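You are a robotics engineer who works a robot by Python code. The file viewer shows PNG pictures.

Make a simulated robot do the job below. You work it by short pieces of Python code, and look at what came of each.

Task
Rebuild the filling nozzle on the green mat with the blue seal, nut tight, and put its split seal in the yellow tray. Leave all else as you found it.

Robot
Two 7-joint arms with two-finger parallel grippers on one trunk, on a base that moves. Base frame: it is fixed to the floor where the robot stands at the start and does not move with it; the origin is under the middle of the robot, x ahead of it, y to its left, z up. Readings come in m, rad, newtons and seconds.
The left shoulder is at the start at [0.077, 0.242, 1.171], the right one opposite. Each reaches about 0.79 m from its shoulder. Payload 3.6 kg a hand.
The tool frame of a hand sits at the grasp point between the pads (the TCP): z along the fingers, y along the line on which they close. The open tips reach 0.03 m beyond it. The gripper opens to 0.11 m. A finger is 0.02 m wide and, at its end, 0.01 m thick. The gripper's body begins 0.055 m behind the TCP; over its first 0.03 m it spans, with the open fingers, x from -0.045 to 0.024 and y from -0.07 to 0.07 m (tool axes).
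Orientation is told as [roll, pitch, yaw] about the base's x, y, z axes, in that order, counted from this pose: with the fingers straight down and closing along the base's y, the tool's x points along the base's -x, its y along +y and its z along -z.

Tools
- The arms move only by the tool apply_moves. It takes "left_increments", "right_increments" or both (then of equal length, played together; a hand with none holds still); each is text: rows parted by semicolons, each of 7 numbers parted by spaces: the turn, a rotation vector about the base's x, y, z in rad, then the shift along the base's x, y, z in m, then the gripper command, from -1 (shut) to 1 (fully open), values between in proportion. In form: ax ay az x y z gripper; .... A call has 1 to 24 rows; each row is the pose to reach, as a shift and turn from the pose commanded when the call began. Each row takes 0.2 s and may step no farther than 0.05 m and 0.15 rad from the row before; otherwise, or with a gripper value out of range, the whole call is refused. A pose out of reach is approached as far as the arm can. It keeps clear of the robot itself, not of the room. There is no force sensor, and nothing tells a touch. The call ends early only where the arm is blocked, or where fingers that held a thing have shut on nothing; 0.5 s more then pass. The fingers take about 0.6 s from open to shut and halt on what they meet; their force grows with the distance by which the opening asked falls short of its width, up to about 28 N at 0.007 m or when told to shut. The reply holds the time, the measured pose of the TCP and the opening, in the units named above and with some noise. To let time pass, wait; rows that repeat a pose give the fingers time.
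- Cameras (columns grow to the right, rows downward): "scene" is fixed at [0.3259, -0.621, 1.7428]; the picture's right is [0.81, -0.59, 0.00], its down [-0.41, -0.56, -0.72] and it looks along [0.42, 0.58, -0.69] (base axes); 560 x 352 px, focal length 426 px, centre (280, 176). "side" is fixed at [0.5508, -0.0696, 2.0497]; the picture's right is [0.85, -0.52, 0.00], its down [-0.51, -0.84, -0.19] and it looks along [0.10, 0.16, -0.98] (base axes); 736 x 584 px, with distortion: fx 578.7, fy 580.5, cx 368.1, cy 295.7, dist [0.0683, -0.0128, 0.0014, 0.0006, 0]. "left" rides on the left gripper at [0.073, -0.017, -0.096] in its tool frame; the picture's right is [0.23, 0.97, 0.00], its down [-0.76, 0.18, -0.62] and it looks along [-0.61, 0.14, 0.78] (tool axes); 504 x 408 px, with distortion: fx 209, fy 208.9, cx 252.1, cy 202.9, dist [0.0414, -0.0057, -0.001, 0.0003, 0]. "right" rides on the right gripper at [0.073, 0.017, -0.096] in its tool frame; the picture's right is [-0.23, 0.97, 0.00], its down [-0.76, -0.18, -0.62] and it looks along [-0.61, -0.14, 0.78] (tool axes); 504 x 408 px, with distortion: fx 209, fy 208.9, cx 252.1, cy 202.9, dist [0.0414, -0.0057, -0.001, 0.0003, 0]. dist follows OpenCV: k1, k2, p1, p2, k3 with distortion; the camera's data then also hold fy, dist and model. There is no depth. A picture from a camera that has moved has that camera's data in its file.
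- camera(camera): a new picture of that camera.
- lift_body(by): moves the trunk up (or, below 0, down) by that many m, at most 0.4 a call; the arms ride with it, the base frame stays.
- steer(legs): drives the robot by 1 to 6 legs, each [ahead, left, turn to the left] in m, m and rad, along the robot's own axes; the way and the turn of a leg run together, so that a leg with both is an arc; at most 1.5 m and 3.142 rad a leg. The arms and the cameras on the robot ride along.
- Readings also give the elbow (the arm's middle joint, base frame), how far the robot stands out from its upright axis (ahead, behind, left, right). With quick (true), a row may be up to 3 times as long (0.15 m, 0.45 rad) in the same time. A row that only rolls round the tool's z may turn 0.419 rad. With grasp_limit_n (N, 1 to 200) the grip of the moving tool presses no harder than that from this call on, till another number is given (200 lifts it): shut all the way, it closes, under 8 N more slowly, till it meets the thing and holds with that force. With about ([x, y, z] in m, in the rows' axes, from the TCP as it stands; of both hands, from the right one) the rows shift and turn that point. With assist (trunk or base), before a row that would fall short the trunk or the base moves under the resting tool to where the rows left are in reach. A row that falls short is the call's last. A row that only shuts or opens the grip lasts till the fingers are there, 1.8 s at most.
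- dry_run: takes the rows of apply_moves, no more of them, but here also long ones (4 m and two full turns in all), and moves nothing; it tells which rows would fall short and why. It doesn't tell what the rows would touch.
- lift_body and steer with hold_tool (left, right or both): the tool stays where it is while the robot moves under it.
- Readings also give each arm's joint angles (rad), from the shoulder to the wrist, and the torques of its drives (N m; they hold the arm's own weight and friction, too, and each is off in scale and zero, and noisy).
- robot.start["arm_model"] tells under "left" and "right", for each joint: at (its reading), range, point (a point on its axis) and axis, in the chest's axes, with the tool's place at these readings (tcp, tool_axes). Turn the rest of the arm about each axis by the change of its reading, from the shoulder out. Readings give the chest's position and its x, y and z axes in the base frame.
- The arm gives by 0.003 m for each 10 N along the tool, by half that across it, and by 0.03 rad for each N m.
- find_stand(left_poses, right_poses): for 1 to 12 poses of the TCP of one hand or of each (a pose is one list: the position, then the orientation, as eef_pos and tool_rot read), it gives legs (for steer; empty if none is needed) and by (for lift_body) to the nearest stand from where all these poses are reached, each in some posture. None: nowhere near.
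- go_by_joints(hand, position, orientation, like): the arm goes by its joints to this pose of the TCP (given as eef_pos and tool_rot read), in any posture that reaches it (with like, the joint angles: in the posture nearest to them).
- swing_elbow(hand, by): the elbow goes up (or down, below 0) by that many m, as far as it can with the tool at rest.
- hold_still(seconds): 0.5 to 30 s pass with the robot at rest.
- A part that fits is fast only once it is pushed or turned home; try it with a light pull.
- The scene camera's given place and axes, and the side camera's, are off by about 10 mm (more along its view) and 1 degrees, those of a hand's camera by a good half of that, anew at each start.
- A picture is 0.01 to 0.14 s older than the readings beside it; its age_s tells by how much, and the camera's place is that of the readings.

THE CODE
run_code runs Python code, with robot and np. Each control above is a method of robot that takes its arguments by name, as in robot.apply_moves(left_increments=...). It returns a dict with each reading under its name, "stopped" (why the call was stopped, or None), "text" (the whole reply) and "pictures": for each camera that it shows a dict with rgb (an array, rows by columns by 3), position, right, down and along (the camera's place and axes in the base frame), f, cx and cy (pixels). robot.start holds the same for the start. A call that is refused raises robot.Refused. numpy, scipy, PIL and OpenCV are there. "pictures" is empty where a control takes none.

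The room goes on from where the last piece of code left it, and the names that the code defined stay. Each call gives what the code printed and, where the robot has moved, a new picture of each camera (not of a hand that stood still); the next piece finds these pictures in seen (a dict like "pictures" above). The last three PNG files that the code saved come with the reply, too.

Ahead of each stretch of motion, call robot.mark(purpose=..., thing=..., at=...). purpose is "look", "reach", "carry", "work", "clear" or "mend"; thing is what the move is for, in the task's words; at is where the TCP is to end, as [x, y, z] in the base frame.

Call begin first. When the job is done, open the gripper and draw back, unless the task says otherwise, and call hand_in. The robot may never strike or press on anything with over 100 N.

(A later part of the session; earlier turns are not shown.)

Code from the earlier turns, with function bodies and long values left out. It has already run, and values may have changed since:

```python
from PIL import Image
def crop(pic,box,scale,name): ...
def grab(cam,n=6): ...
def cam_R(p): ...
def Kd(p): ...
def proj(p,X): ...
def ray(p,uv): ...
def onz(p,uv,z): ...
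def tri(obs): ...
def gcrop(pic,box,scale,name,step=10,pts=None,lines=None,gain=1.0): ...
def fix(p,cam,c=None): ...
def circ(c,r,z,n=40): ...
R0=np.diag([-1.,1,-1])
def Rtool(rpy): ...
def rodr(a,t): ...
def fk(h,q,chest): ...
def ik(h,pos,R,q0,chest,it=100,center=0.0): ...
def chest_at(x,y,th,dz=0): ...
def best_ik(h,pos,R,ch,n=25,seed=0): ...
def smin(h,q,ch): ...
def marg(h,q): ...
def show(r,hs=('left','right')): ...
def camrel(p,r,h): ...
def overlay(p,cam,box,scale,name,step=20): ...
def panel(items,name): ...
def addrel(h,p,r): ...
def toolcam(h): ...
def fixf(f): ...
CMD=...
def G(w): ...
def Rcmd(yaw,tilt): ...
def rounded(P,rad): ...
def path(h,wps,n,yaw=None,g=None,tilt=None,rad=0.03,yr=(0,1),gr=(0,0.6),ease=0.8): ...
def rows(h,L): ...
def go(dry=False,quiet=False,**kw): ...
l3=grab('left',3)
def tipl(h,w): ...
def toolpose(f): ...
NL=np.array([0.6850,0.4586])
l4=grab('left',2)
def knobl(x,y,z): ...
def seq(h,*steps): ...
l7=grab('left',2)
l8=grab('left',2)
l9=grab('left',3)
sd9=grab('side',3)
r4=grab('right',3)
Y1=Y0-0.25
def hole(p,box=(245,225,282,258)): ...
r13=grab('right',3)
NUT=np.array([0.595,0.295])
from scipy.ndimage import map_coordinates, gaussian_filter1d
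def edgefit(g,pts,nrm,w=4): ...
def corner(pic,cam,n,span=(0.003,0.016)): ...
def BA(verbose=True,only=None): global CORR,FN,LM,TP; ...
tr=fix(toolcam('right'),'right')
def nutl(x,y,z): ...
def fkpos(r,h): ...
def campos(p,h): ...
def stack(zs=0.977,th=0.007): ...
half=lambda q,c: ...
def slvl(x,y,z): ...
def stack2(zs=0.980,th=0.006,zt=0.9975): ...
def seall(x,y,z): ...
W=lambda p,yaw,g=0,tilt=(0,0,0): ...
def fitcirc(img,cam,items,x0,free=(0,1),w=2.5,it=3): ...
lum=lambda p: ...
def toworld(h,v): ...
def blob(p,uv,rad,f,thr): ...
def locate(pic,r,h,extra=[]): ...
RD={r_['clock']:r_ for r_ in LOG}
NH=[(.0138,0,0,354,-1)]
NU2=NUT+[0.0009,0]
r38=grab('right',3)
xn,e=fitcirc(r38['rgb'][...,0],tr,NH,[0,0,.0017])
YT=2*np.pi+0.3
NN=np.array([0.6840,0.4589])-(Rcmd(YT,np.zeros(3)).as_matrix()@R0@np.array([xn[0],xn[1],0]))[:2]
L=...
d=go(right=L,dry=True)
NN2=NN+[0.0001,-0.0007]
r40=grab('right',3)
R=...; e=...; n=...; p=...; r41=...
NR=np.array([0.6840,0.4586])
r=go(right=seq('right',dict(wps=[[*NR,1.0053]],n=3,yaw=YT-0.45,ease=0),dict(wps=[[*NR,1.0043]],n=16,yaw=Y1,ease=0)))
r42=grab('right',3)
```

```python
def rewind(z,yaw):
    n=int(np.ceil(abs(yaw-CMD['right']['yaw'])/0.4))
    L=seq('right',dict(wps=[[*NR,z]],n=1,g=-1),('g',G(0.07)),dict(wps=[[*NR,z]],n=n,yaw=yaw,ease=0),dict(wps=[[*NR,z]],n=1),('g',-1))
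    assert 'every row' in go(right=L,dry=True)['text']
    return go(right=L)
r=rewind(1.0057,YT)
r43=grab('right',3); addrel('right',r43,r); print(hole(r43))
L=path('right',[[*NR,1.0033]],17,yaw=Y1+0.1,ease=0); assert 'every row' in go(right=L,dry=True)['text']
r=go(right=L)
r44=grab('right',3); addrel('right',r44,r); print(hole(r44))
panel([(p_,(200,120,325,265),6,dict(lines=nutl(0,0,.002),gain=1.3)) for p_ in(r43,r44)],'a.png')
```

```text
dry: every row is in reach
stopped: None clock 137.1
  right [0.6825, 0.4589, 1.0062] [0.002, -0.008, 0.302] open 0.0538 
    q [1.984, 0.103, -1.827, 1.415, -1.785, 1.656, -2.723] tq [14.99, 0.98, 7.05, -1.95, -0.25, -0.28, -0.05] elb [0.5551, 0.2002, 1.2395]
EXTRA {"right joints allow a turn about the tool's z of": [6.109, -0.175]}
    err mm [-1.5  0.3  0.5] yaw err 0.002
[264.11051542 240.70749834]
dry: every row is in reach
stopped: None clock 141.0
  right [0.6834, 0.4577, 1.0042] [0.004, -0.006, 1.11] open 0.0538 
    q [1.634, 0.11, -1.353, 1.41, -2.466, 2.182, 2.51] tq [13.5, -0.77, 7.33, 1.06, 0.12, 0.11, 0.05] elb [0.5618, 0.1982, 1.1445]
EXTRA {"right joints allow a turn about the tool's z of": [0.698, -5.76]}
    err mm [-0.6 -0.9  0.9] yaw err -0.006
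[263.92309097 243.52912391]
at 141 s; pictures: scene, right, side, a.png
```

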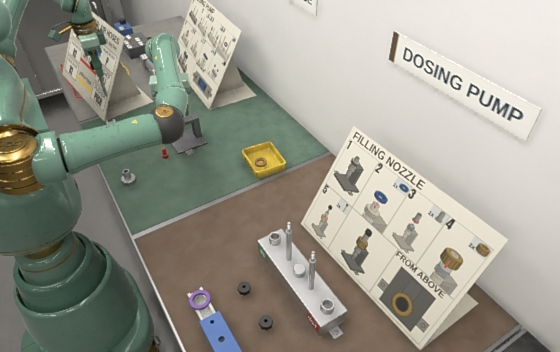

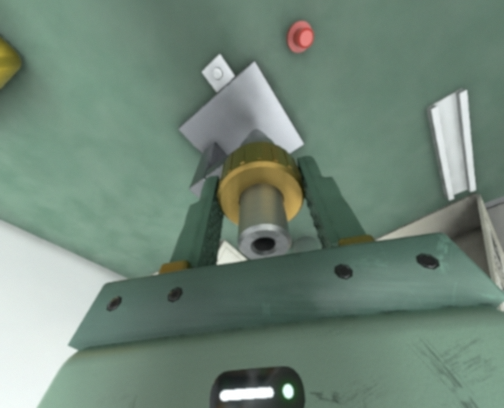

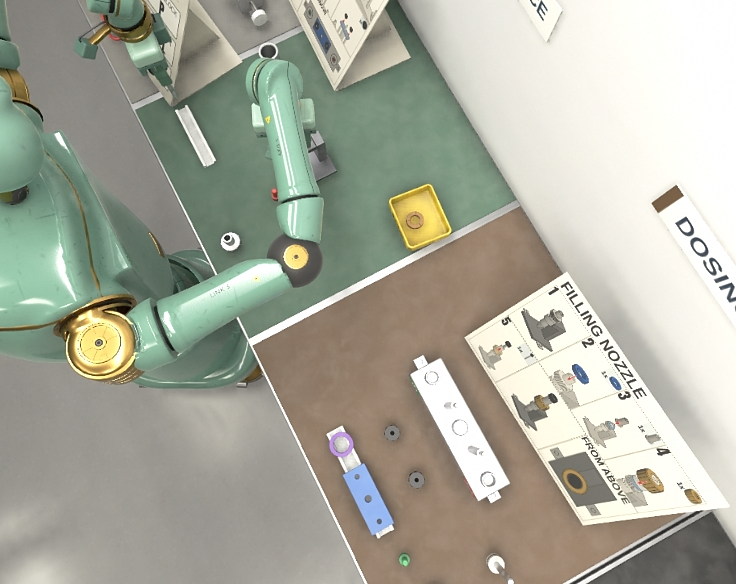

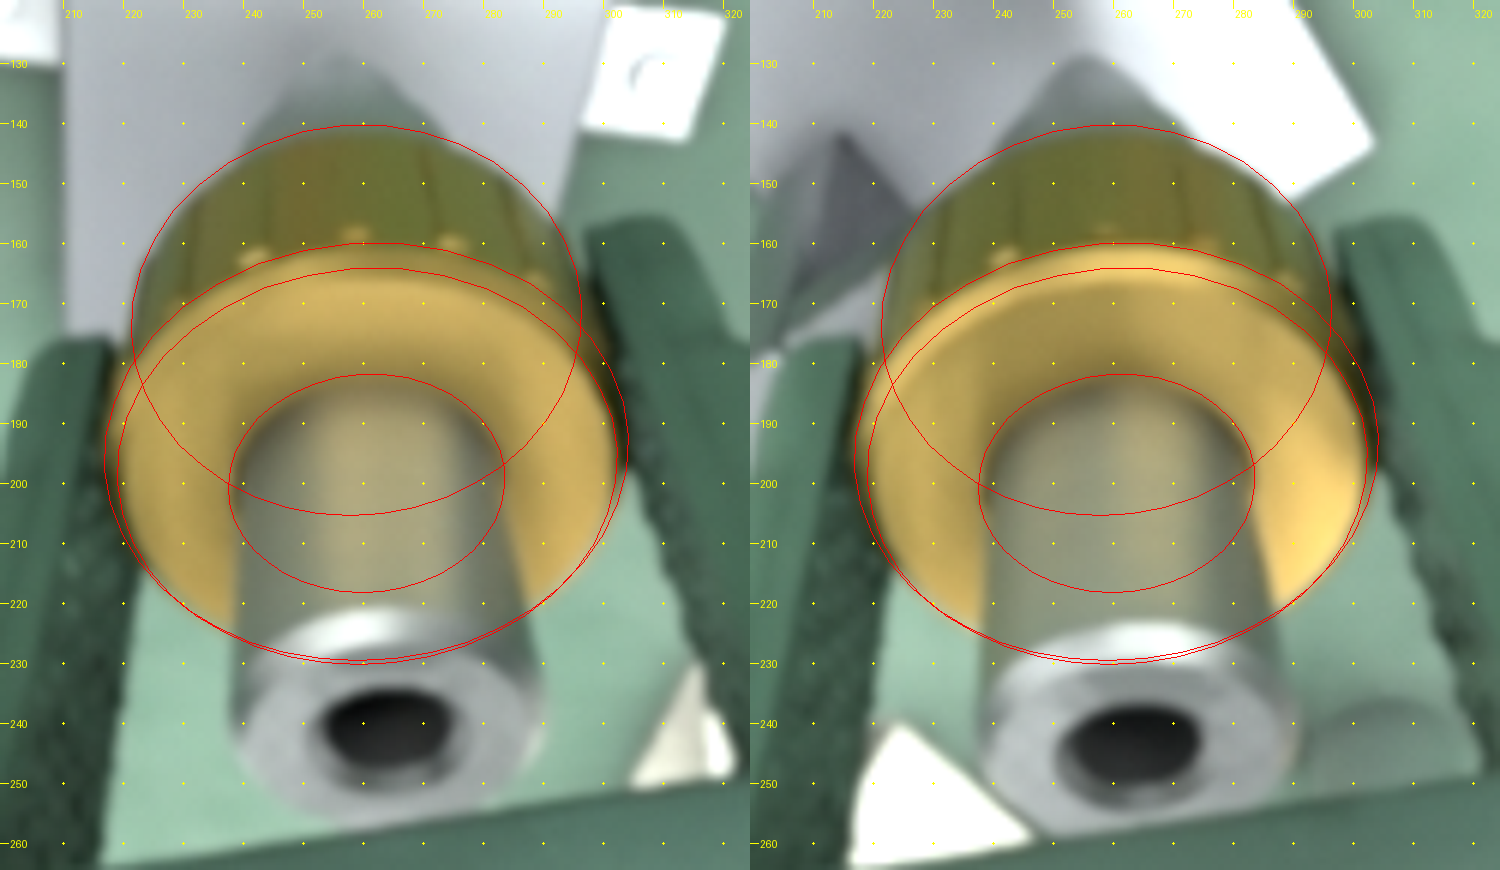

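```python
r=rewind(1.004,YT)
r45=grab('right',3); addrel('right',r45,r); print(hole(r45))
L=seq('right',dict(wps=[[*NR,1.0023]],n=14,yaw=YT-4.7,ease=0),dict(wps=[[*NR,1.002]],n=4,yaw=Y1+0.1,ease=0)); assert 'every row' in go(right=L,dry=True)['text']
r=go(right=L)
r46=grab('right',3); addrel('right',r46,r); print(hole(r46))
panel([(p_,(200,120,325,265),4,dict(lines=nutl(0,0,.002),gain=1.3)) for p_ in(r45,r46,r4)],'a.png')
```

```text
dry: every row is in reach
stopped: None clock 145.7
  right [0.6834, 0.4596, 1.0043] [-0.002, -0.003, 0.303] open 0.0528 
    q [1.984, 0.098, -1.836, 1.412, -1.78, 1.651, -2.721] tq [15.62, -0.02, 8.64, -1.74, 0.17, -0.11, 0.07] elb [0.5565, 0.2006, 1.2419]
EXTRA {"right joints allow a turn about the tool's z of": [6.109, -0.175]}
    err mm [-0.6  1.   0.3] yaw err 0.003
[263.74958406 243.29509009]
dry: every row is in reach
stopped: None clock 149.7
  right [0.6841, 0.4586, 1.0024] [0.0, -0.004, 1.112] open 0.0528 
    q [1.635, 0.112, -1.365, 1.412, -2.456, 2.168, 2.517] tq [14.9, -0.96, 8.59, 1.41, 0.24, 0.33, 0.06] elb [0.5608, 0.1945, 1.1438]
EXTRA {"right joints allow a turn about the tool's z of": [0.698, -5.76]}
    err mm [0.1 0.  0.4] yaw err -0.004
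[263.98692226 246.52264601]
at 150 s; pictures: scene, side, a.png
```

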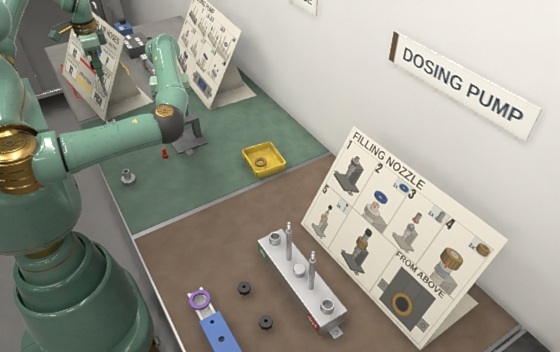

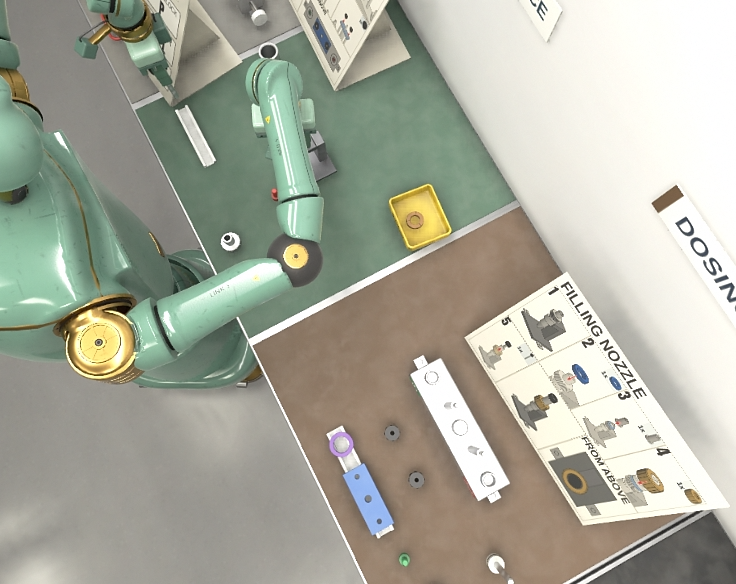

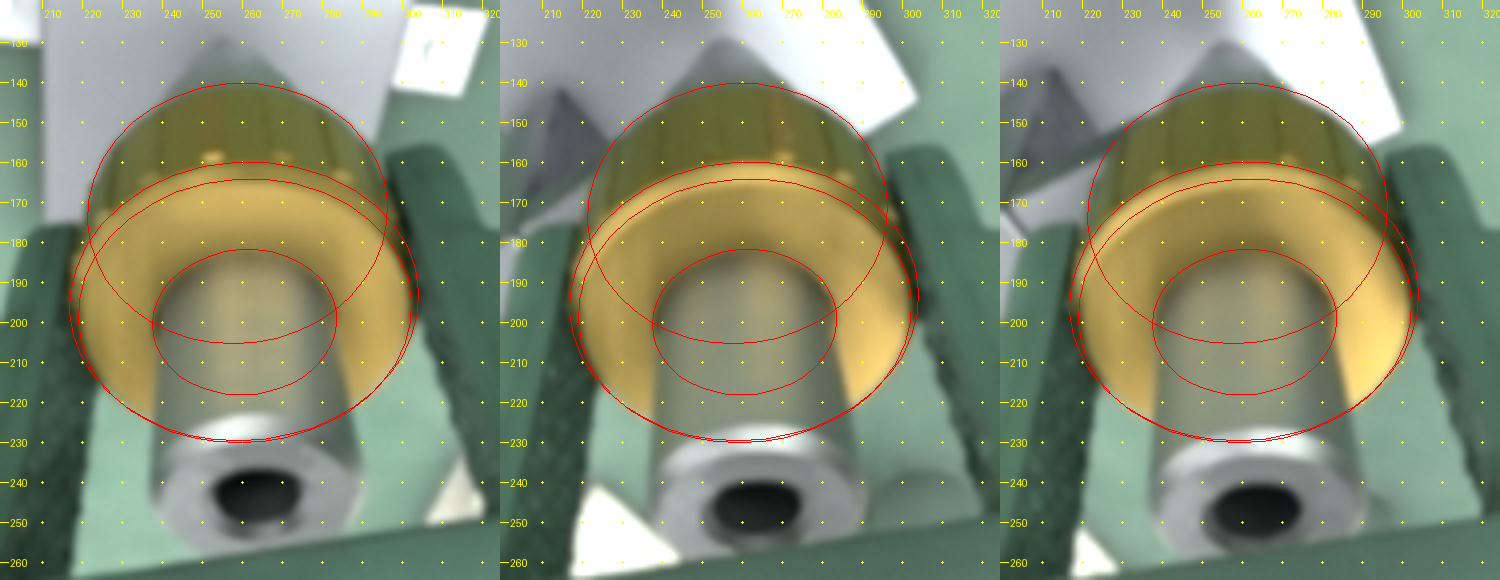

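```python
YE=CMD['right']['yaw']+3.21
r=rewind(1.0022,YE)
r47=grab('right',3); addrel('right',r47,r); print(hole(r47))
pics=[r47]
for k in range(10):
    r=go(right=path('right',[[*NR,1.002-0.0001*k]],2,yaw=CMD['right']['yaw']-0.3,ease=0))
    p_=grab('right',1); pics.append(p_); print('   turned',round(YE-CMD['right']['yaw'],2),hole(p_))
    ye=(r['right_tool_rot'][2]-CMD['right']['yaw']+np.pi)%(2*np.pi)-np.pi
    if abs(r['right_joint torques'][6])>0.25 or ye>0.012 or r['stopped']: break
panel([(p_,(200,120,325,265),4,dict(gain=1.3)) for p_ in(r47,pics[-2],pics[-1])],'a.png')
```

```text
dry: every row is in reach
stopped: None clock 153.4
  right [0.6843, 0.4591, 1.002] [0.001, -0.002, -1.956] open 0.0526 
    q [1.881, 0.115, -1.7, 1.407, -1.969, 1.794, -0.504] tq [14.64, 0.32, 8.49, -0.13, 0.45, 0.31, 0.01] elb [0.5626, 0.1947, 1.2101]
EXTRA {"right joints allow a turn about the tool's z of": [3.84, -2.443]}
    err mm [ 0.3  0.5 -0.2] yaw err 0.001
[264.31940777 245.68628905]
stopped: None clock 154.2
  right [0.6844, 0.4591, 1.0019] [0.002, -0.002, -2.253] open 0.0526 
    q [1.866, 0.117, -1.681, 1.405, -1.995, 1.815, -0.218] tq [13.79, 0.01, 7.52, 0.07, 0.24, 0.46, 0.04] elb [0.5623, 0.1965, 1.2072]
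EXTRA {"right joints allow a turn about the tool's z of": [3.665, -2.793]}
    err mm [ 0.4  0.5 -0.1] yaw err 0.004
   turned 0.3 [264.60114037 246.24925333]
stopped: None clock 154.9
  right [0.6827, 0.458, 1.0027] [0.002, -0.003, -2.557] open 0.0526 
    q [1.85, 0.119, -1.66, 1.405, -2.025, 1.84, 0.077] tq [13.6, 0.49, 7.82, 0.44, 0.41, 0.4, -0.02] elb [0.5636, 0.1966, 1.2047]
EXTRA {"right joints allow a turn about the tool's z of": [3.316, -3.142]}
    err mm [-1.3 -0.6  0.8] yaw err 0.0
   turned 0.6 [264.29368403 246.01222985]
stopped: None clock 155.6
  right [0.6827, 0.4579, 1.0026] [0.002, -0.002, -2.858] open 0.0526 
    q [1.833, 0.119, -1.635, 1.405, -2.056, 1.866, 0.37] tq [14.21, 0.03, 9.36, 0.74, 0.72, 0.41, 0.0] elb [0.563, 0.1976, 1.2007]
EXTRA {"right joints allow a turn about the tool's z of": [2.967, -3.316]}
    err mm [-1.3 -0.7  0.8] yaw err -0.001
   turned 0.9 [264.06633021 246.06977489]
stopped: None clock 156.4
  right [0.6827, 0.4579, 1.0025] [0.0, -0.002, 3.121] open 0.0526 
    q [1.813, 0.12, -1.611, 1.405, -2.091, 1.892, 0.661] tq [14.52, 0.35, 8.85, 0.1, 0.44, 0.56, 0.03] elb [0.5638, 0.1928, 1.1968]
EXTRA {"right joints allow a turn about the tool's z of": [2.618, -3.665]}
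    err mm [-1.3 -0.7  0.8] yaw err -0.005
   turned 1.2 [263.79526004 246.75979263]
stopped: None clock 157.1
  right [0.6827, 0.4579, 1.0024] [0.002, -0.002, 2.827] open 0.0525 
    q [1.78, 0.122, -1.56, 1.405, -2.159, 1.946, 0.934] tq [14.18, 0.38, 8.52, 0.69, 0.27, 0.38, 0.05] elb [0.5673, 0.1942, 1.1873]
EXTRA {"right joints allow a turn about the tool's z of": [2.443, -4.014]}
    err mm [-1.3 -0.7  0.8] yaw err 0.001
   turned 1.5 [263.02515767 246.65767344]
stopped: None clock 157.9
  right [0.6827, 0.4579, 1.0024] [0.003, -0.002, 2.525] open 0.0525 
    q [1.758, 0.12, -1.532, 1.401, -2.201, 1.977, 1.216] tq [15.42, -0.48, 8.93, 0.61, 0.06, 0.01, 0.05] elb [0.5681, 0.1968, 1.1759]
EXTRA {"right joints allow a turn about the tool's z of": [2.094, -4.189]}
    err mm [-1.3 -0.7  0.9] yaw err -0.001
   turned 1.8 [263.61996677 246.75721857]
stopped: None clock 158.6
  right [0.6827, 0.4579, 1.0022] [0.002, 0.0, 2.226] open 0.0525 
    q [1.737, 0.119, -1.503, 1.405, -2.246, 2.011, 1.501] tq [14.85, -0.8, 9.18, 0.66, 0.13, -0.03, 0.04] elb [0.5635, 0.1968, 1.175]
EXTRA {"right joints allow a turn about the tool's z of": [1.745, -4.538]}
    err mm [-1.3 -0.7  0.8] yaw err -0.0
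   turned 2.1 [262.60646978 247.89941512]
stopped: None clock 159.4
  right [0.6838, 0.4584, 1.0019] [0.002, -0.003, 1.928] open 0.0525 
    q [1.712, 0.12, -1.468, 1.408, -2.292, 2.046, 1.777] tq [14.87, -0.74, 8.42, 0.83, 0.33, 0.46, 0.13] elb [0.5655, 0.193, 1.1673]
EXTRA {"right joints allow a turn about the tool's z of": [1.396, -4.887]}
    err mm [-0.2 -0.2  0.6] yaw err 0.002
   turned 2.4 [262.72042055 248.40929957]
stopped: None clock 160.3
  right [0.6837, 0.4587, 1.0019] [0.0, -0.002, 1.659] open 0.0521 
    q [1.689, 0.117, -1.438, 1.408, -2.337, 2.079, 2.028] tq [13.68, -0.33, 7.72, 0.52, 0.41, 0.97, 0.72] elb [0.5652, 0.1955, 1.1602]
EXTRA {"right joints allow a turn about the tool's z of": [1.222, -5.236]}
    err mm [-0.3  0.1  0.7] yaw err 0.033
   turned 2.7 [262.45176062 248.13611243]
at 160 s; pictures: scene, right, side, a.png
```

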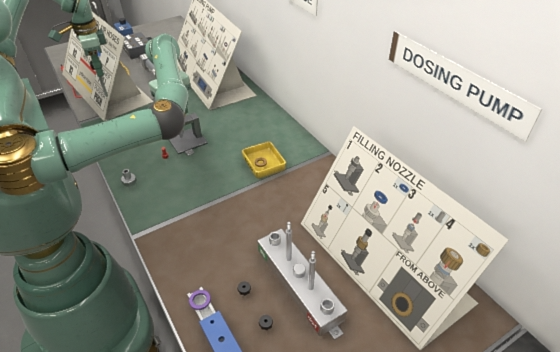

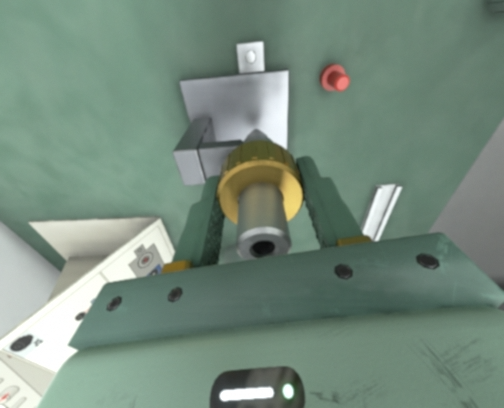

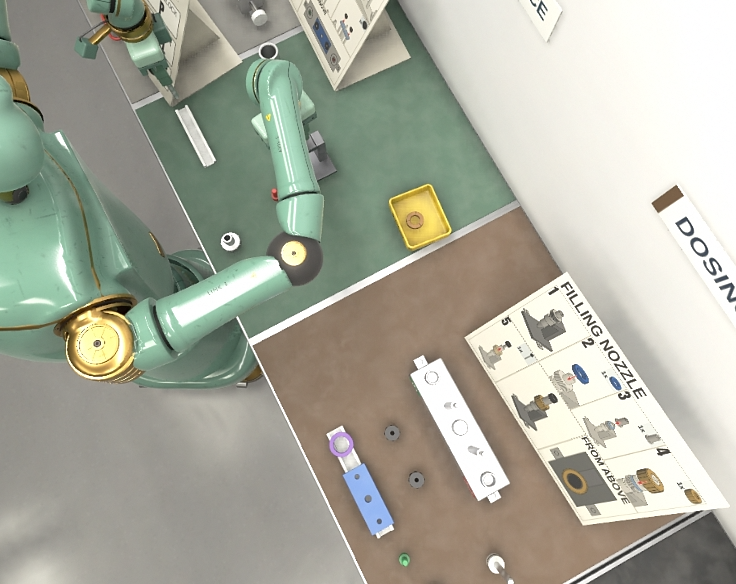

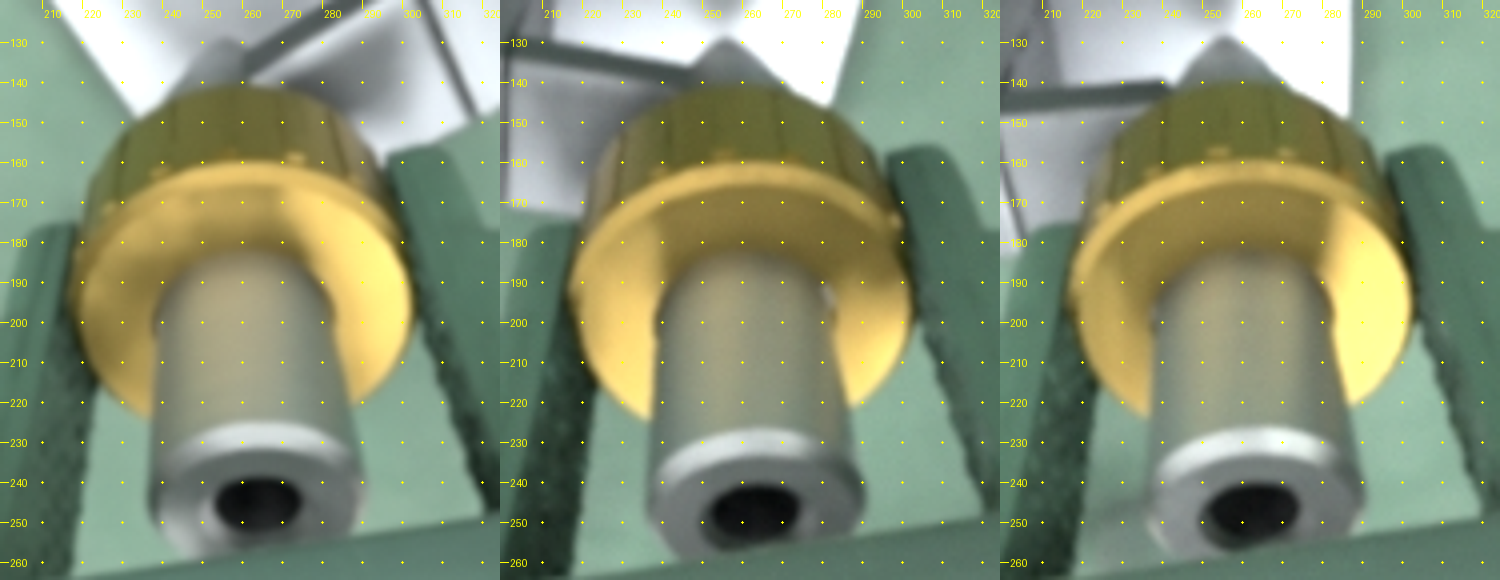

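```python
def unwrap_ribs(p):
    t=np.radians(np.arange(-70,70,.2)); out=[]
    for z in np.arange(.003,.028,.0002):
        uv=proj(tr,np.stack([.027*np.cos(t),.027*np.sin(t),np.full(len(t),z)],1)); out.append(map_coordinates(lum(p),[uv[:,1],uv[:,0]],order=3))
    o=np.array(out); return o-gaussian_filter1d(o,40,axis=1)
def ribphase(p):
    o=unwrap_ribs(p)[3:25].mean(0); t=np.radians(np.arange(-70,70,.2)); c=(o*np.hanning(len(t))*np.exp(18j*t)).sum(); return np.angle(c)/18
r48=grab('right',5); ya=r['right_tool_rot'][2]
r=go(right=path('right',[CMD['right']['p']],2,yaw=CMD['right']['yaw']-0.10,ease=0))
r49=grab('right',5); yb=r['right_tool_rot'][2]
print('hand turned',ya-yb,'rib phase',[round(ribphase(p_),3) for p_ in (r47,pics[-3],pics[-2],r48,r49)])
Image.fromarray(np.clip(np.vstack([unwrap_ribs(p_) for p_ in(r47,pics[-2],r48,r49)])*8+128,0,255).astype(np.uint8)).resize((1400,1000)).save('a.png')
```

```text
stopped: None clock 161.1
  right [0.6842, 0.4606, 1.0012] [0.0, -0.005, 1.551] open 0.0531 
    q [1.681, 0.115, -1.426, 1.407, -2.356, 2.093, 2.126] tq [14.13, 0.65, 8.27, 0.45, 0.04, 0.56, 0.66] elb [0.5659, 0.1936, 1.1572]
EXTRA {"right joints allow a turn about the tool's z of": [1.047, -5.236]}
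    err mm [0.2 2.  0. ] yaw err 0.025
hand turned 0.1080000000000001 rib phase [np.float64(0.117), np.float64(0.083), np.float64(0.104), np.float64(0.081), np.float64(-0.039)]
at 161 s; pictures: scene, right, side, a.png
```

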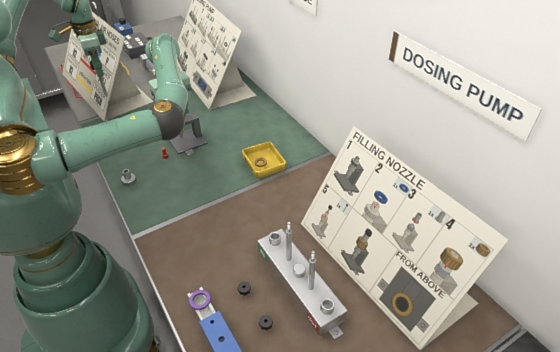

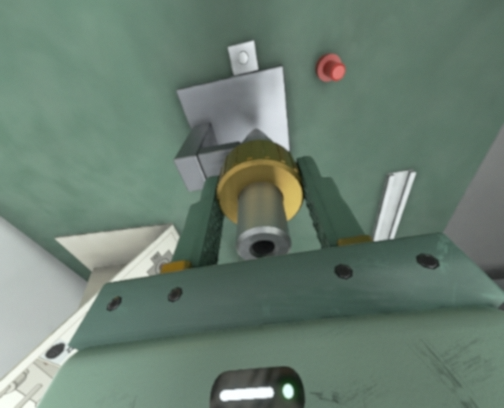

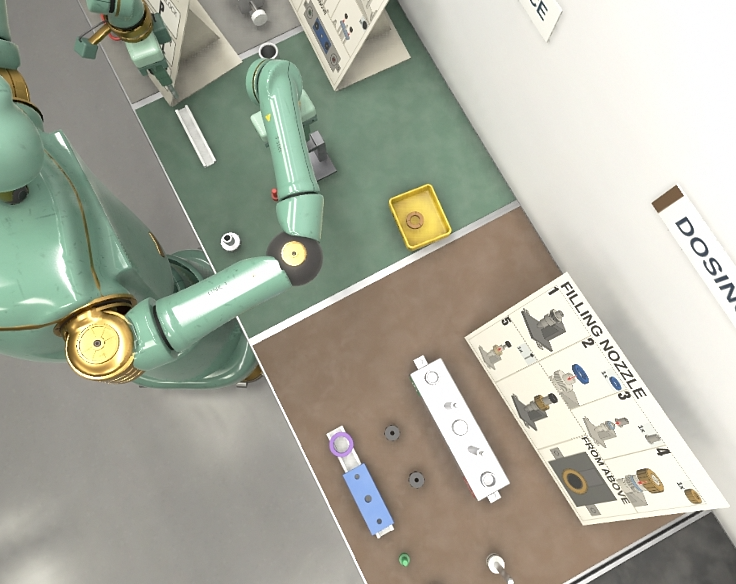

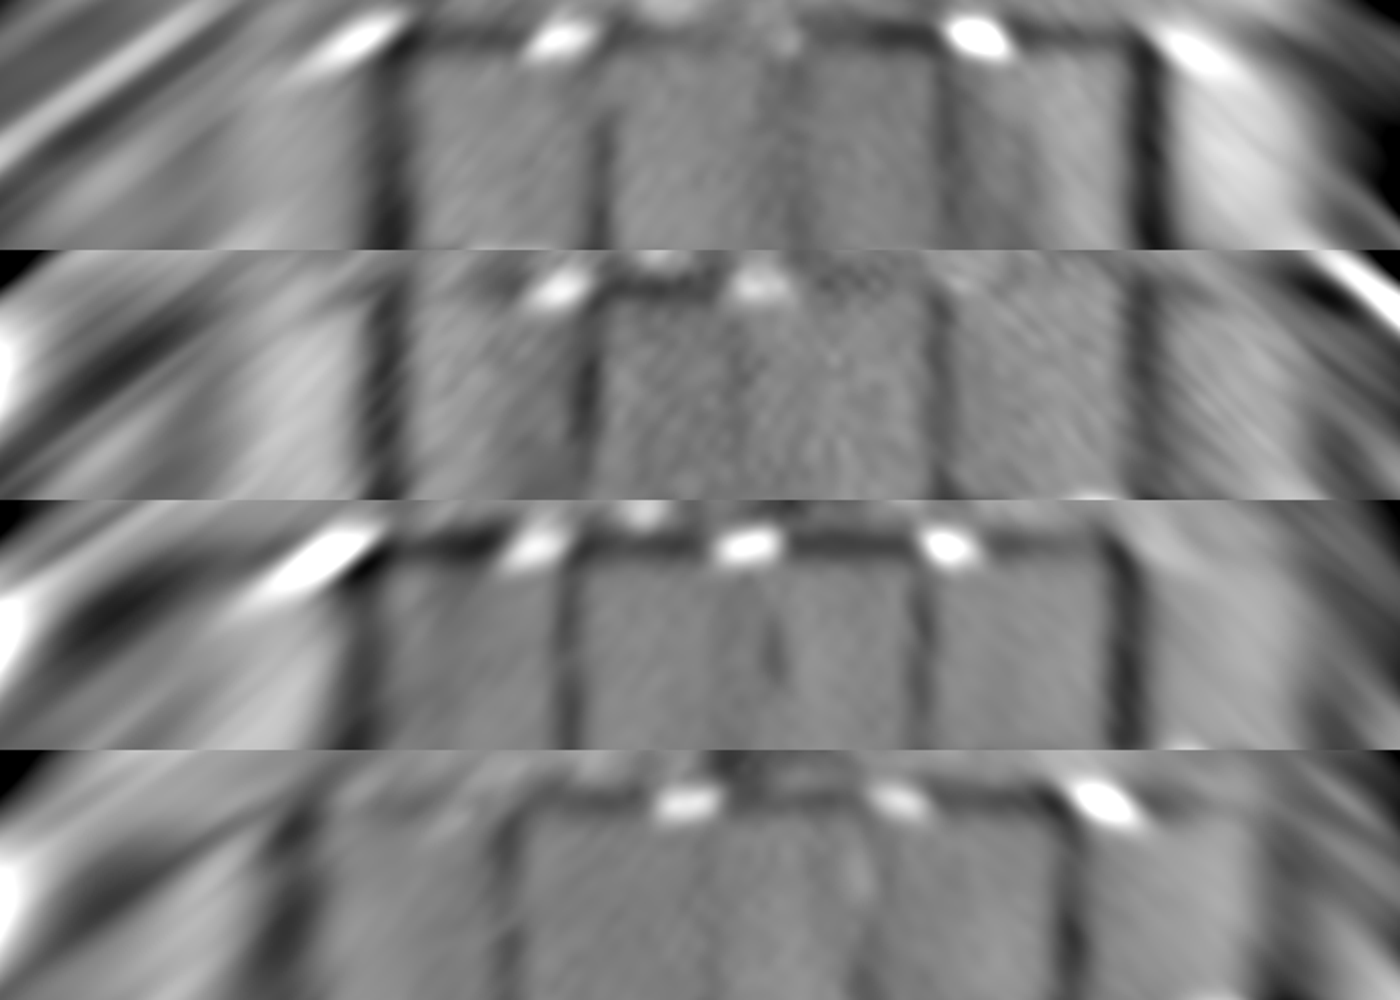

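```python
RP=[0.61,0.22,1.11]
robot.mark(purpose='clear',thing='nut of the filling nozzle',at=RP)
L=seq('right',('g',G(0.078)),dict(wps=[[*NR,1.095],RP],n=12,rad=0.025,ease=0.9))
assert 'every row' in go(right=L,dry=True)['text']
r=go(right=L)
l27=grab('left',4); sd50=grab('side',3)
robot.mark(purpose='carry',thing='needle of the filling nozzle',at=[*NL,1.047])
L=path('left',[[0.62,0.545,1.168],[*NL,1.172],[*NL,1.158]],11,yaw=-0.534,yr=(0,0.75),rad=[0.05,0.008],ease=1.0)
assert 'every row' in go(left=L,dry=True)['text']
r=go(left=L)
l28=grab('left',5); addrel('left',l28,r); sd51=grab('side',5)
panel([(p_,(225,95,275,170),13,dict(gain=1.1)) for p_ in(l9,l28)],'a.png')
panel([(p_,(272,110,308,160),12) for p_ in(sd9,sd51,sd50)],'b.png')
for p_,r_ in((l9,RD[28.0]),(l28,r)):
    p,R,n,e=locate(p_,r_,'left'); print(p.round(4),(p+R@[0,0,.117]).round(4),n,e)
```

```text
dry: every row is in reach
stopped: None clock 164.3
  right [0.6084, 0.219, 1.1096] [0.0, -0.005, 1.522] open 0.0781 
    q [1.909, 0.883, -1.351, 1.977, -2.182, 2.337, 1.861] tq [12.08, -0.9, 7.37, -1.39, -0.06, 0.05, -0.01] elb [0.4595, -0.0128, 1.2158]
EXTRA {"right joints allow a turn about the tool's z of": [1.396, -4.887]}
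    err mm [-1.6 -1.  -0.4] yaw err -0.004
dry: every row is in reach
stopped: None clock 167.0
  left [0.6856, 0.4582, 1.1575] [-0.005, 0.001, -0.53] open 0.033 
    q [2.22, 0.168, -1.707, 1.307, 2.723, -2.019, 1.302] tq [11.7, 2.24, 8.51, -2.91, -0.04, 0.06, 0.0] elb [0.5472, 0.7108, 1.3122]
EXTRA {"left joints allow a turn about the tool's z of": [4.887, -1.92]}
    err mm [ 0.6 -0.4 -0.5] yaw err 0.004
[0.6858 0.4584 1.16  ] [0.6851 0.4582 1.043 ] 4 0.09661513585821116
[0.6857 0.4586 1.1574] [0.6854 0.458  1.0404] 4 0.08265323829606067
at 167 s; pictures: scene, right, left, side, a.png, b.png
```

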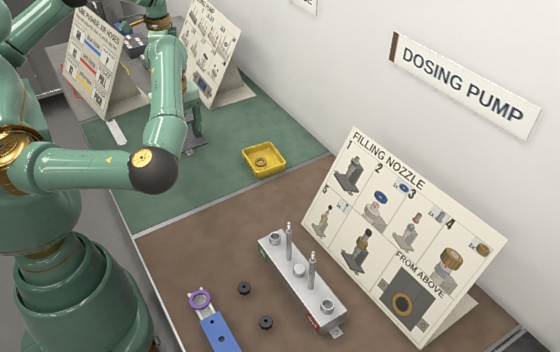

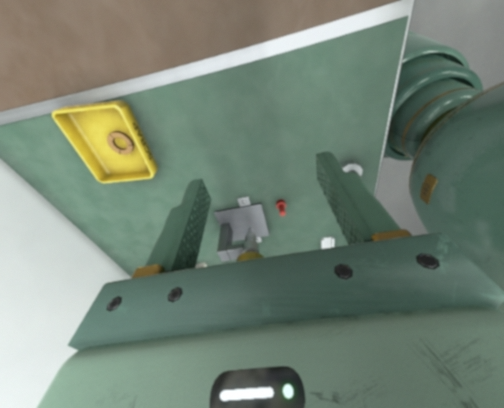

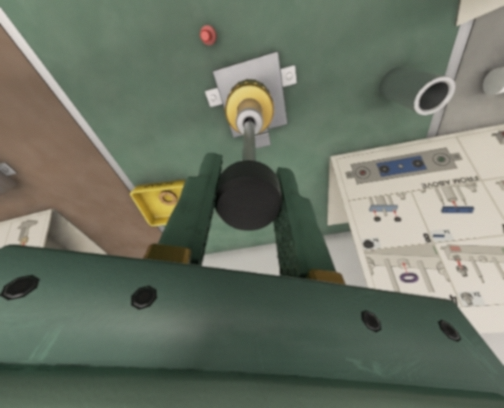

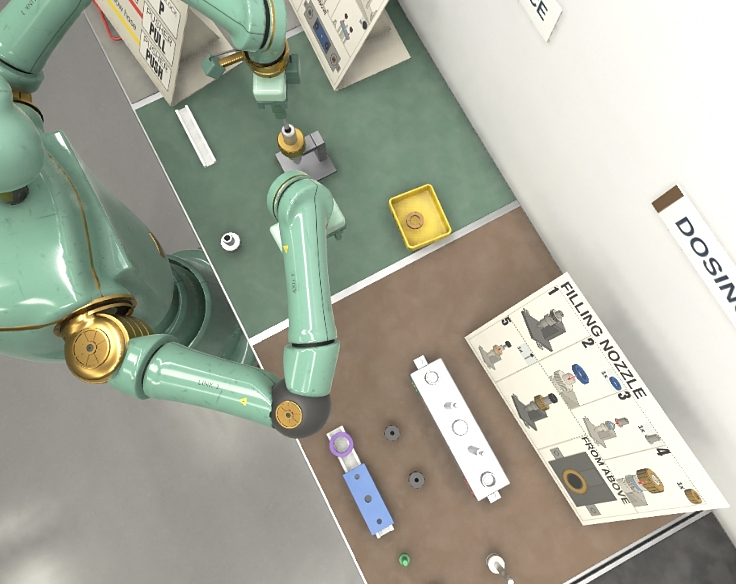

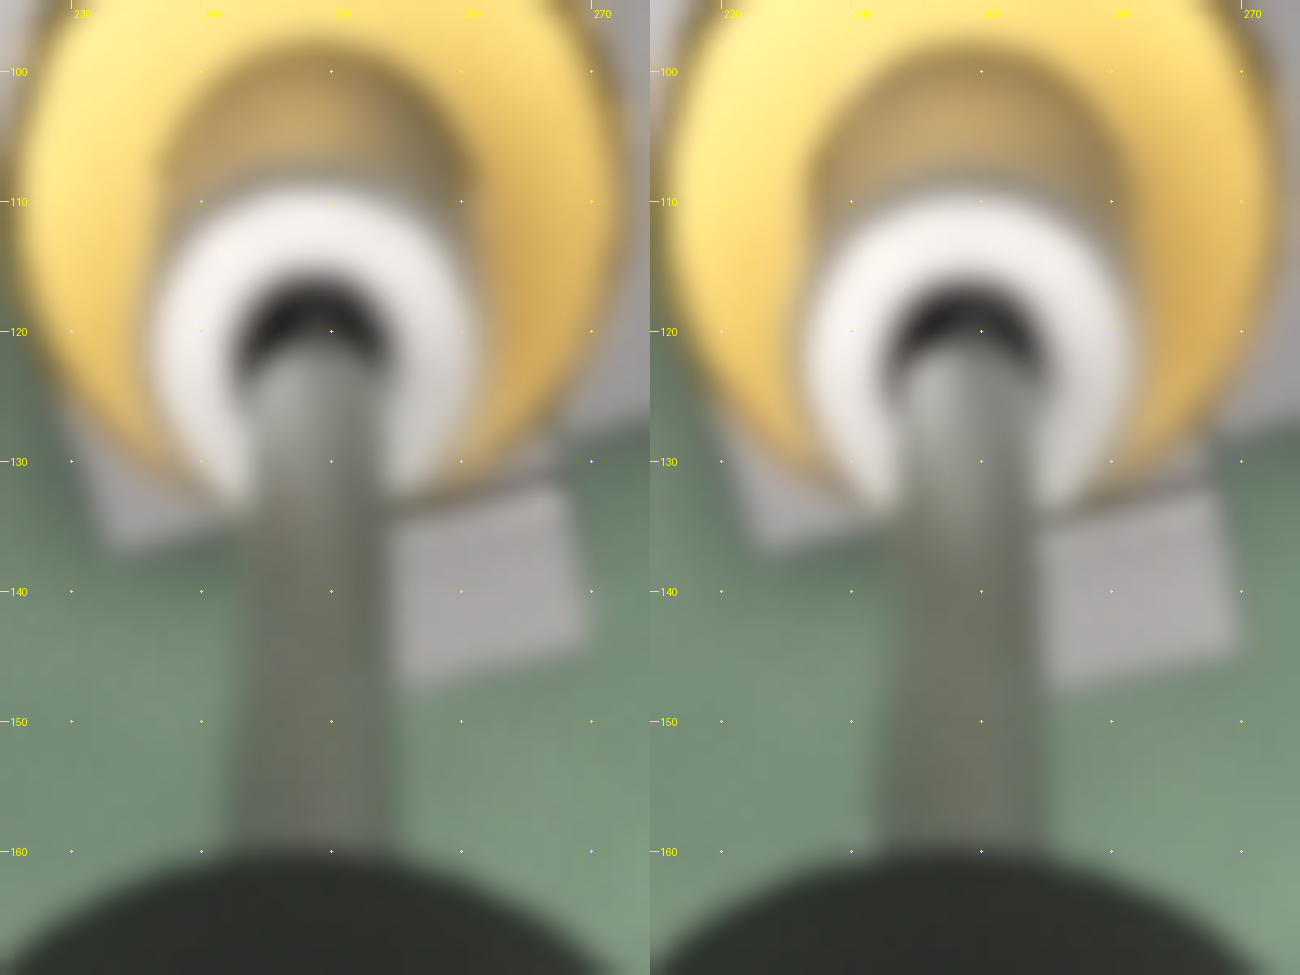

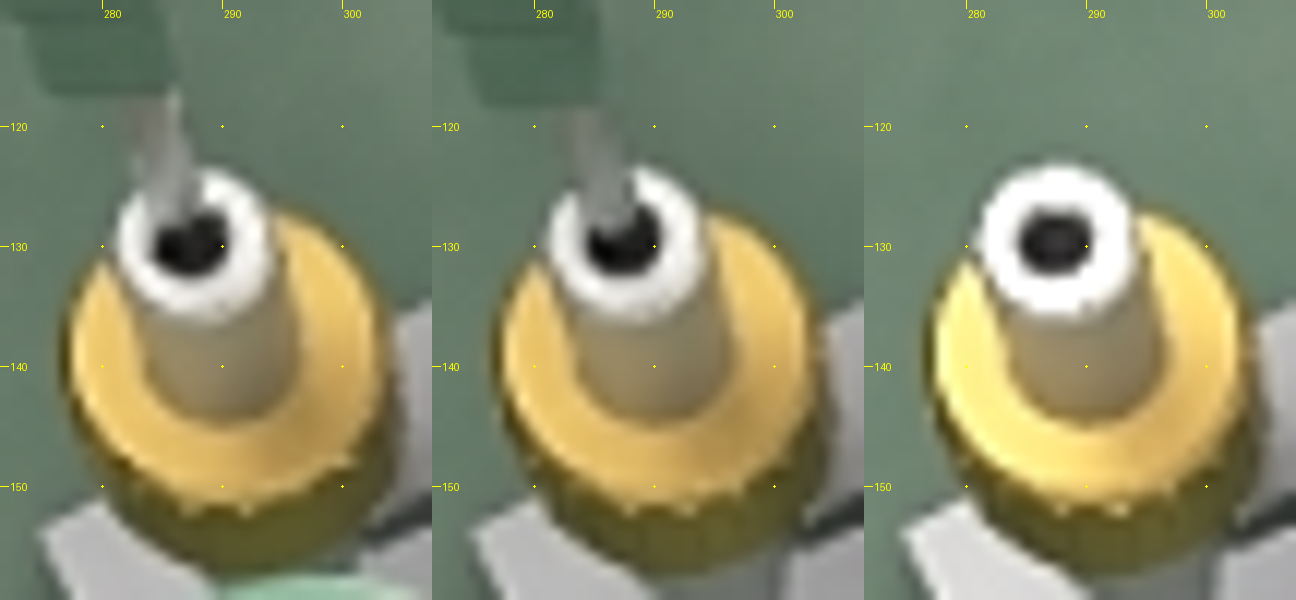

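```python
robot.mark(purpose='work',thing='needle of the filling nozzle',at=[*NL,1.044])
NL2=NL+[-0.0005,0.0004]
r=go(left=path('left',[[*NL2,1.135]],5,ease=0.2))
l29=grab('left',3); addrel('left',l29,r)
tc=fix(toolcam('left'),'left')
KN=[(.0168,.002,120,240,-1),(.0168,.018,-55,55,-1)]
def knobfit(p_,z): return fitcirc(lum(p_),tc,KN,[0,0.0005,z],w=4)
p,R,n,e=locate(l29,r,'left'); k=knobfit(l29,-.006); print(p.round(4),k,knobfit(l28,-.006))
if p[2]<1.137 and abs(k[0][0]-knobfit(l28,-.006)[0][0])<0.0007:
    r=go(left=path('left',[[*NL2,1.052]],13,ease=0.5))
    l30=grab('left',3); addrel('left',l30,r); p,R,n,e=locate(l30,r,'left'); print(p.round(4),knobfit(l30,-.006))
for nm,p_,c,z in[('l3',l3,15.1,.005),('l4',l4,16.3,.004),('l7',l7,23.0,-.007),('l8',l8,24.5,-.007)]:
    p,R,n,e=locate(p_,RD[c],'left'); k=fitcirc(lum(p_),tc,KN,[0,0.0005,z],w=4,free=(0,1,2)); k2=knobfit(p_,p[2]-1.0549)
    print(nm,p.round(4),n,'knob free',(p+R@k[0]).round(4),round(k[1],2),'fixed z',(p+R@k2[0]).round(4),round(k2[1],2))
```

```text
stopped: None clock 168.4
  left [0.6856, 0.4578, 1.1351] [-0.005, 0.001, -0.528] open 0.033 
    q [2.18, 0.182, -1.71, 1.356, 2.66, -1.967, 1.302] tq [11.17, 1.92, 8.67, -3.08, 0.07, -0.05, -0.03] elb [0.552, 0.7152, 1.3004]
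EXTRA {"left joints allow a turn about the tool's z of": [4.887, -1.92]}
    err mm [ 1.1 -1.2  0.1] yaw err 0.006
[0.6855 0.4582 1.1354] (array([ 0.0017752 ,  0.00002538, -0.006     ]), np.float64(1.5477180219403361)) (array([ 0.00174141,  0.00005359, -0.006     ]), np.float64(1.5089675329002614))
stopped: None clock 171.3
  left [0.6863, 0.4574, 1.0529] [-0.003, 0.002, -0.54] open 0.033 
    q [2.026, 0.208, -1.738, 1.466, 2.438, -1.812, 1.286] tq [10.79, 0.61, 8.64, -0.58, 0.7, 0.05, 0.0] elb [0.5672, 0.7248, 1.2546]
EXTRA {"left joints allow a turn about the tool's z of": [4.887, -2.094]}
    err mm [ 1.8 -1.6  0.9] yaw err -0.006
[0.6858 0.4581 1.0531] (array([ 0.00180392,  0.00014351, -0.006     ]), np.float64(1.500148832437218))
l3 [0.6829 0.4573 1.0594] 3 knob free [0.6833 0.4598 1.0572] 0.31 fixed z [0.6846 0.4594 1.0549] 0.78
l4 [0.6852 0.4578 1.0585] 3 knob free [0.6837 0.4588 1.0569] 0.37 fixed z [0.6847 0.4584 1.0549] 0.72
l7 [0.6865 0.4582 1.0477] 3 knob free [0.6832 0.4603 1.0573] 0.8 fixed z [0.6845 0.4597 1.0549] 1.12
l8 [0.6861 0.4584 1.0625] 3 knob free [0.6825 0.4603 1.0724] 1.07 fixed z [0.6848 0.4552 1.0549] 2.24
at 171 s; pictures: scene, left, side
```

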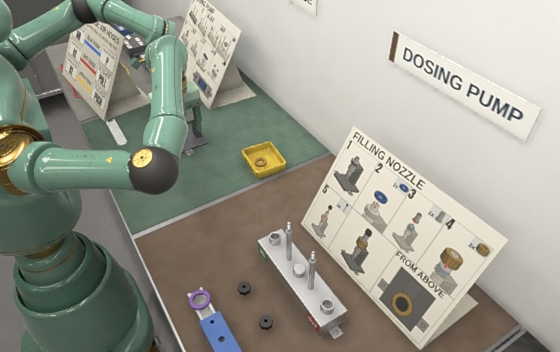

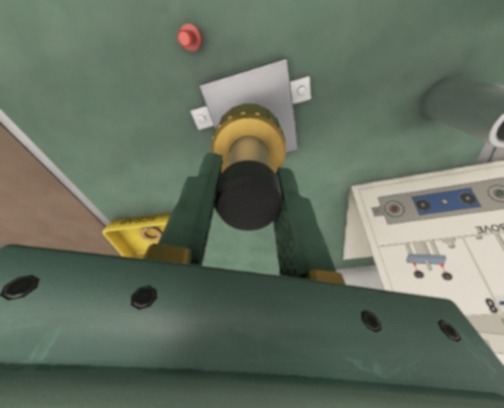

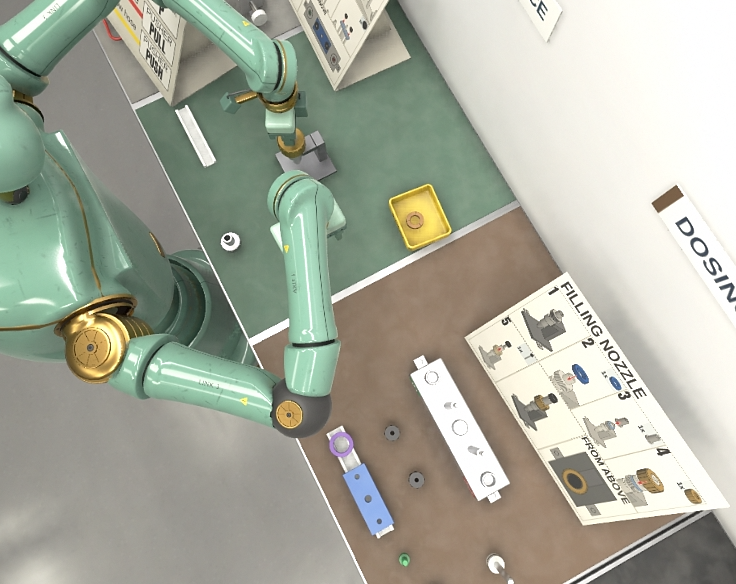

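```python
NL3=np.array([0.6859,0.4581])
r=go(left=seq('left',dict(wps=[[*NL3,1.050]],n=2,ease=0),dict(wps=[[*NL3,1.043]],n=4,ease=0.3)))
l31=grab('left',4); addrel('left',l31,r)
def kn(p_,r_,z):
    p,R,n,e=locate(p_,r_,'left'); k=fitcirc(lum(p_),tc,KN,[0.002,0.0005,z],w=4,free=(0,1,2)); print('tcp',p.round(4),n,'knob in tool',k[0].round(4),'world',(p+R@k[0]).round(4),round(k[1],2))
kn(l7,RD[23.0],-.009); kn(l31,r,-.009)
panel([(p_,(200,95,300,245),7,dict(lines=knobl(0,.0005,-.006),gain=1.4)) for p_ in(l7,l31)],'a.png')
```

```text
stopped: None clock 172.8
  left [0.6858, 0.4584, 1.0484] [-0.002, 0.006, -0.537] open 0.033 
    q [2.014, 0.204, -1.74, 1.456, 2.429, -1.808, 1.279] tq [7.72, -0.18, 5.19, -1.31, -0.2, 0.37, -0.04] elb [0.5687, 0.7236, 1.2522]
EXTRA {"left joints allow a turn about the tool's z of": [4.887, -2.269]}
    err mm [-0.1  0.3  5.4] yaw err -0.003
tcp [0.6864 0.4583 1.0477] 3 knob in tool [ 0.004   0.0002 -0.0096] world [0.6832 0.4605 1.0574] 0.82
tcp [0.6859 0.4578 1.0482] 3 knob in tool [ 0.004   0.0002 -0.0096] world [0.6826 0.4601 1.0578] 0.79
at 173 s; pictures: scene, left, side, a.png
```

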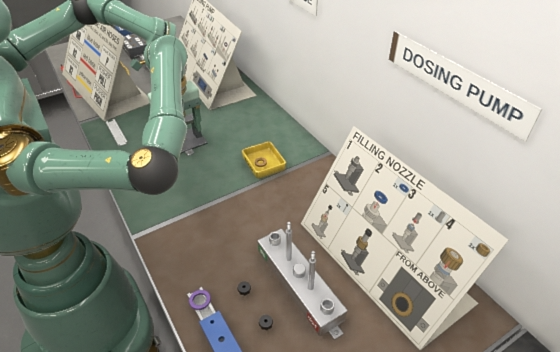

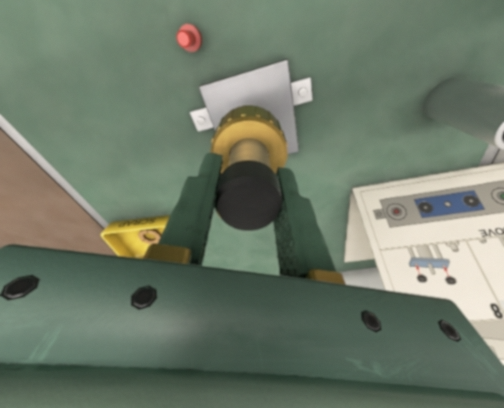

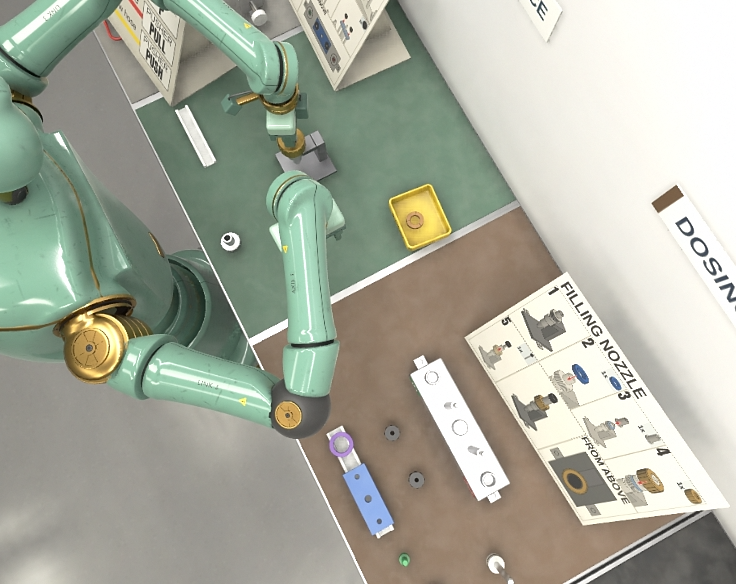

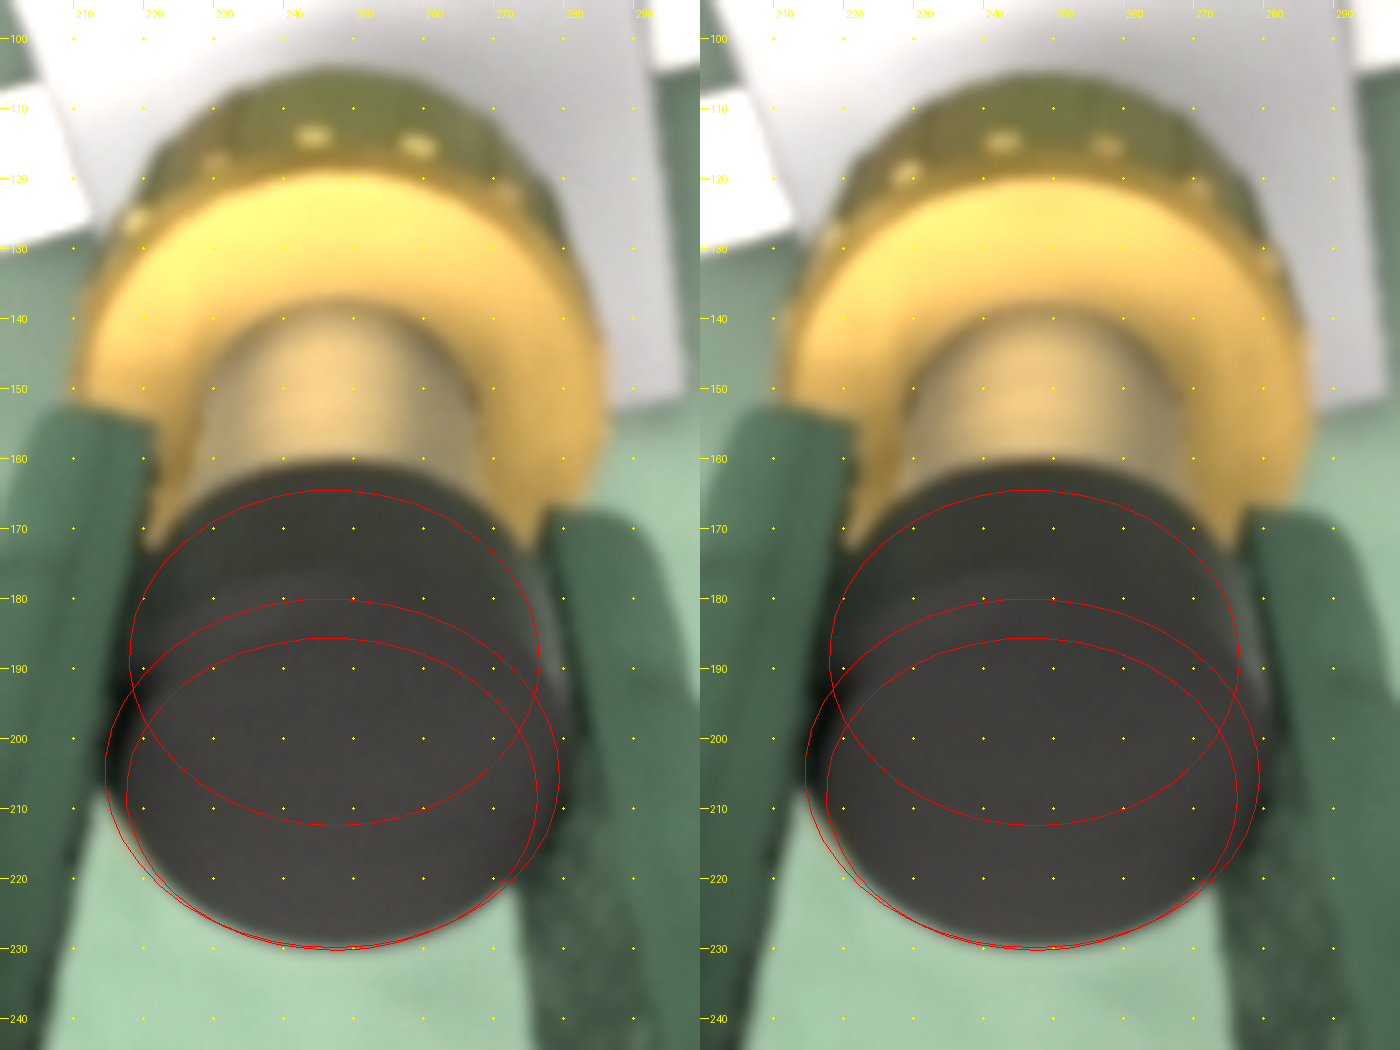

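```python
r=go(left=path('left',[[*NL3,1.0508]],4,ease=0.5))
l32=grab('left',4); addrel('left',l32,r); kn(l32,r,-.009)
panel([(p_,(200,95,300,245),7,dict(lines=knobl(0,.0005,-.006),gain=1.4)) for p_ in(l31,l32)],'a.png')
```

```text
stopped: None clock 173.9
  left [0.686, 0.4582, 1.0507] [-0.002, 0.004, -0.537] open 0.033 
    q [2.021, 0.204, -1.74, 1.459, 2.436, -1.812, 1.283] tq [12.1, 0.63, 9.57, -2.64, 0.13, 0.01, -0.08] elb [0.5698, 0.723, 1.2514]
EXTRA {"left joints allow a turn about the tool's z of": [4.887, -2.094]}
    err mm [ 0.1  0.1 -0.1] yaw err -0.003
tcp [0.6859 0.4575 1.0509] 3 knob in tool [ 0.004   0.0002 -0.0096] world [0.6826 0.4597 1.0605] 0.81
at 174 s; pictures: scene, side, a.png
```

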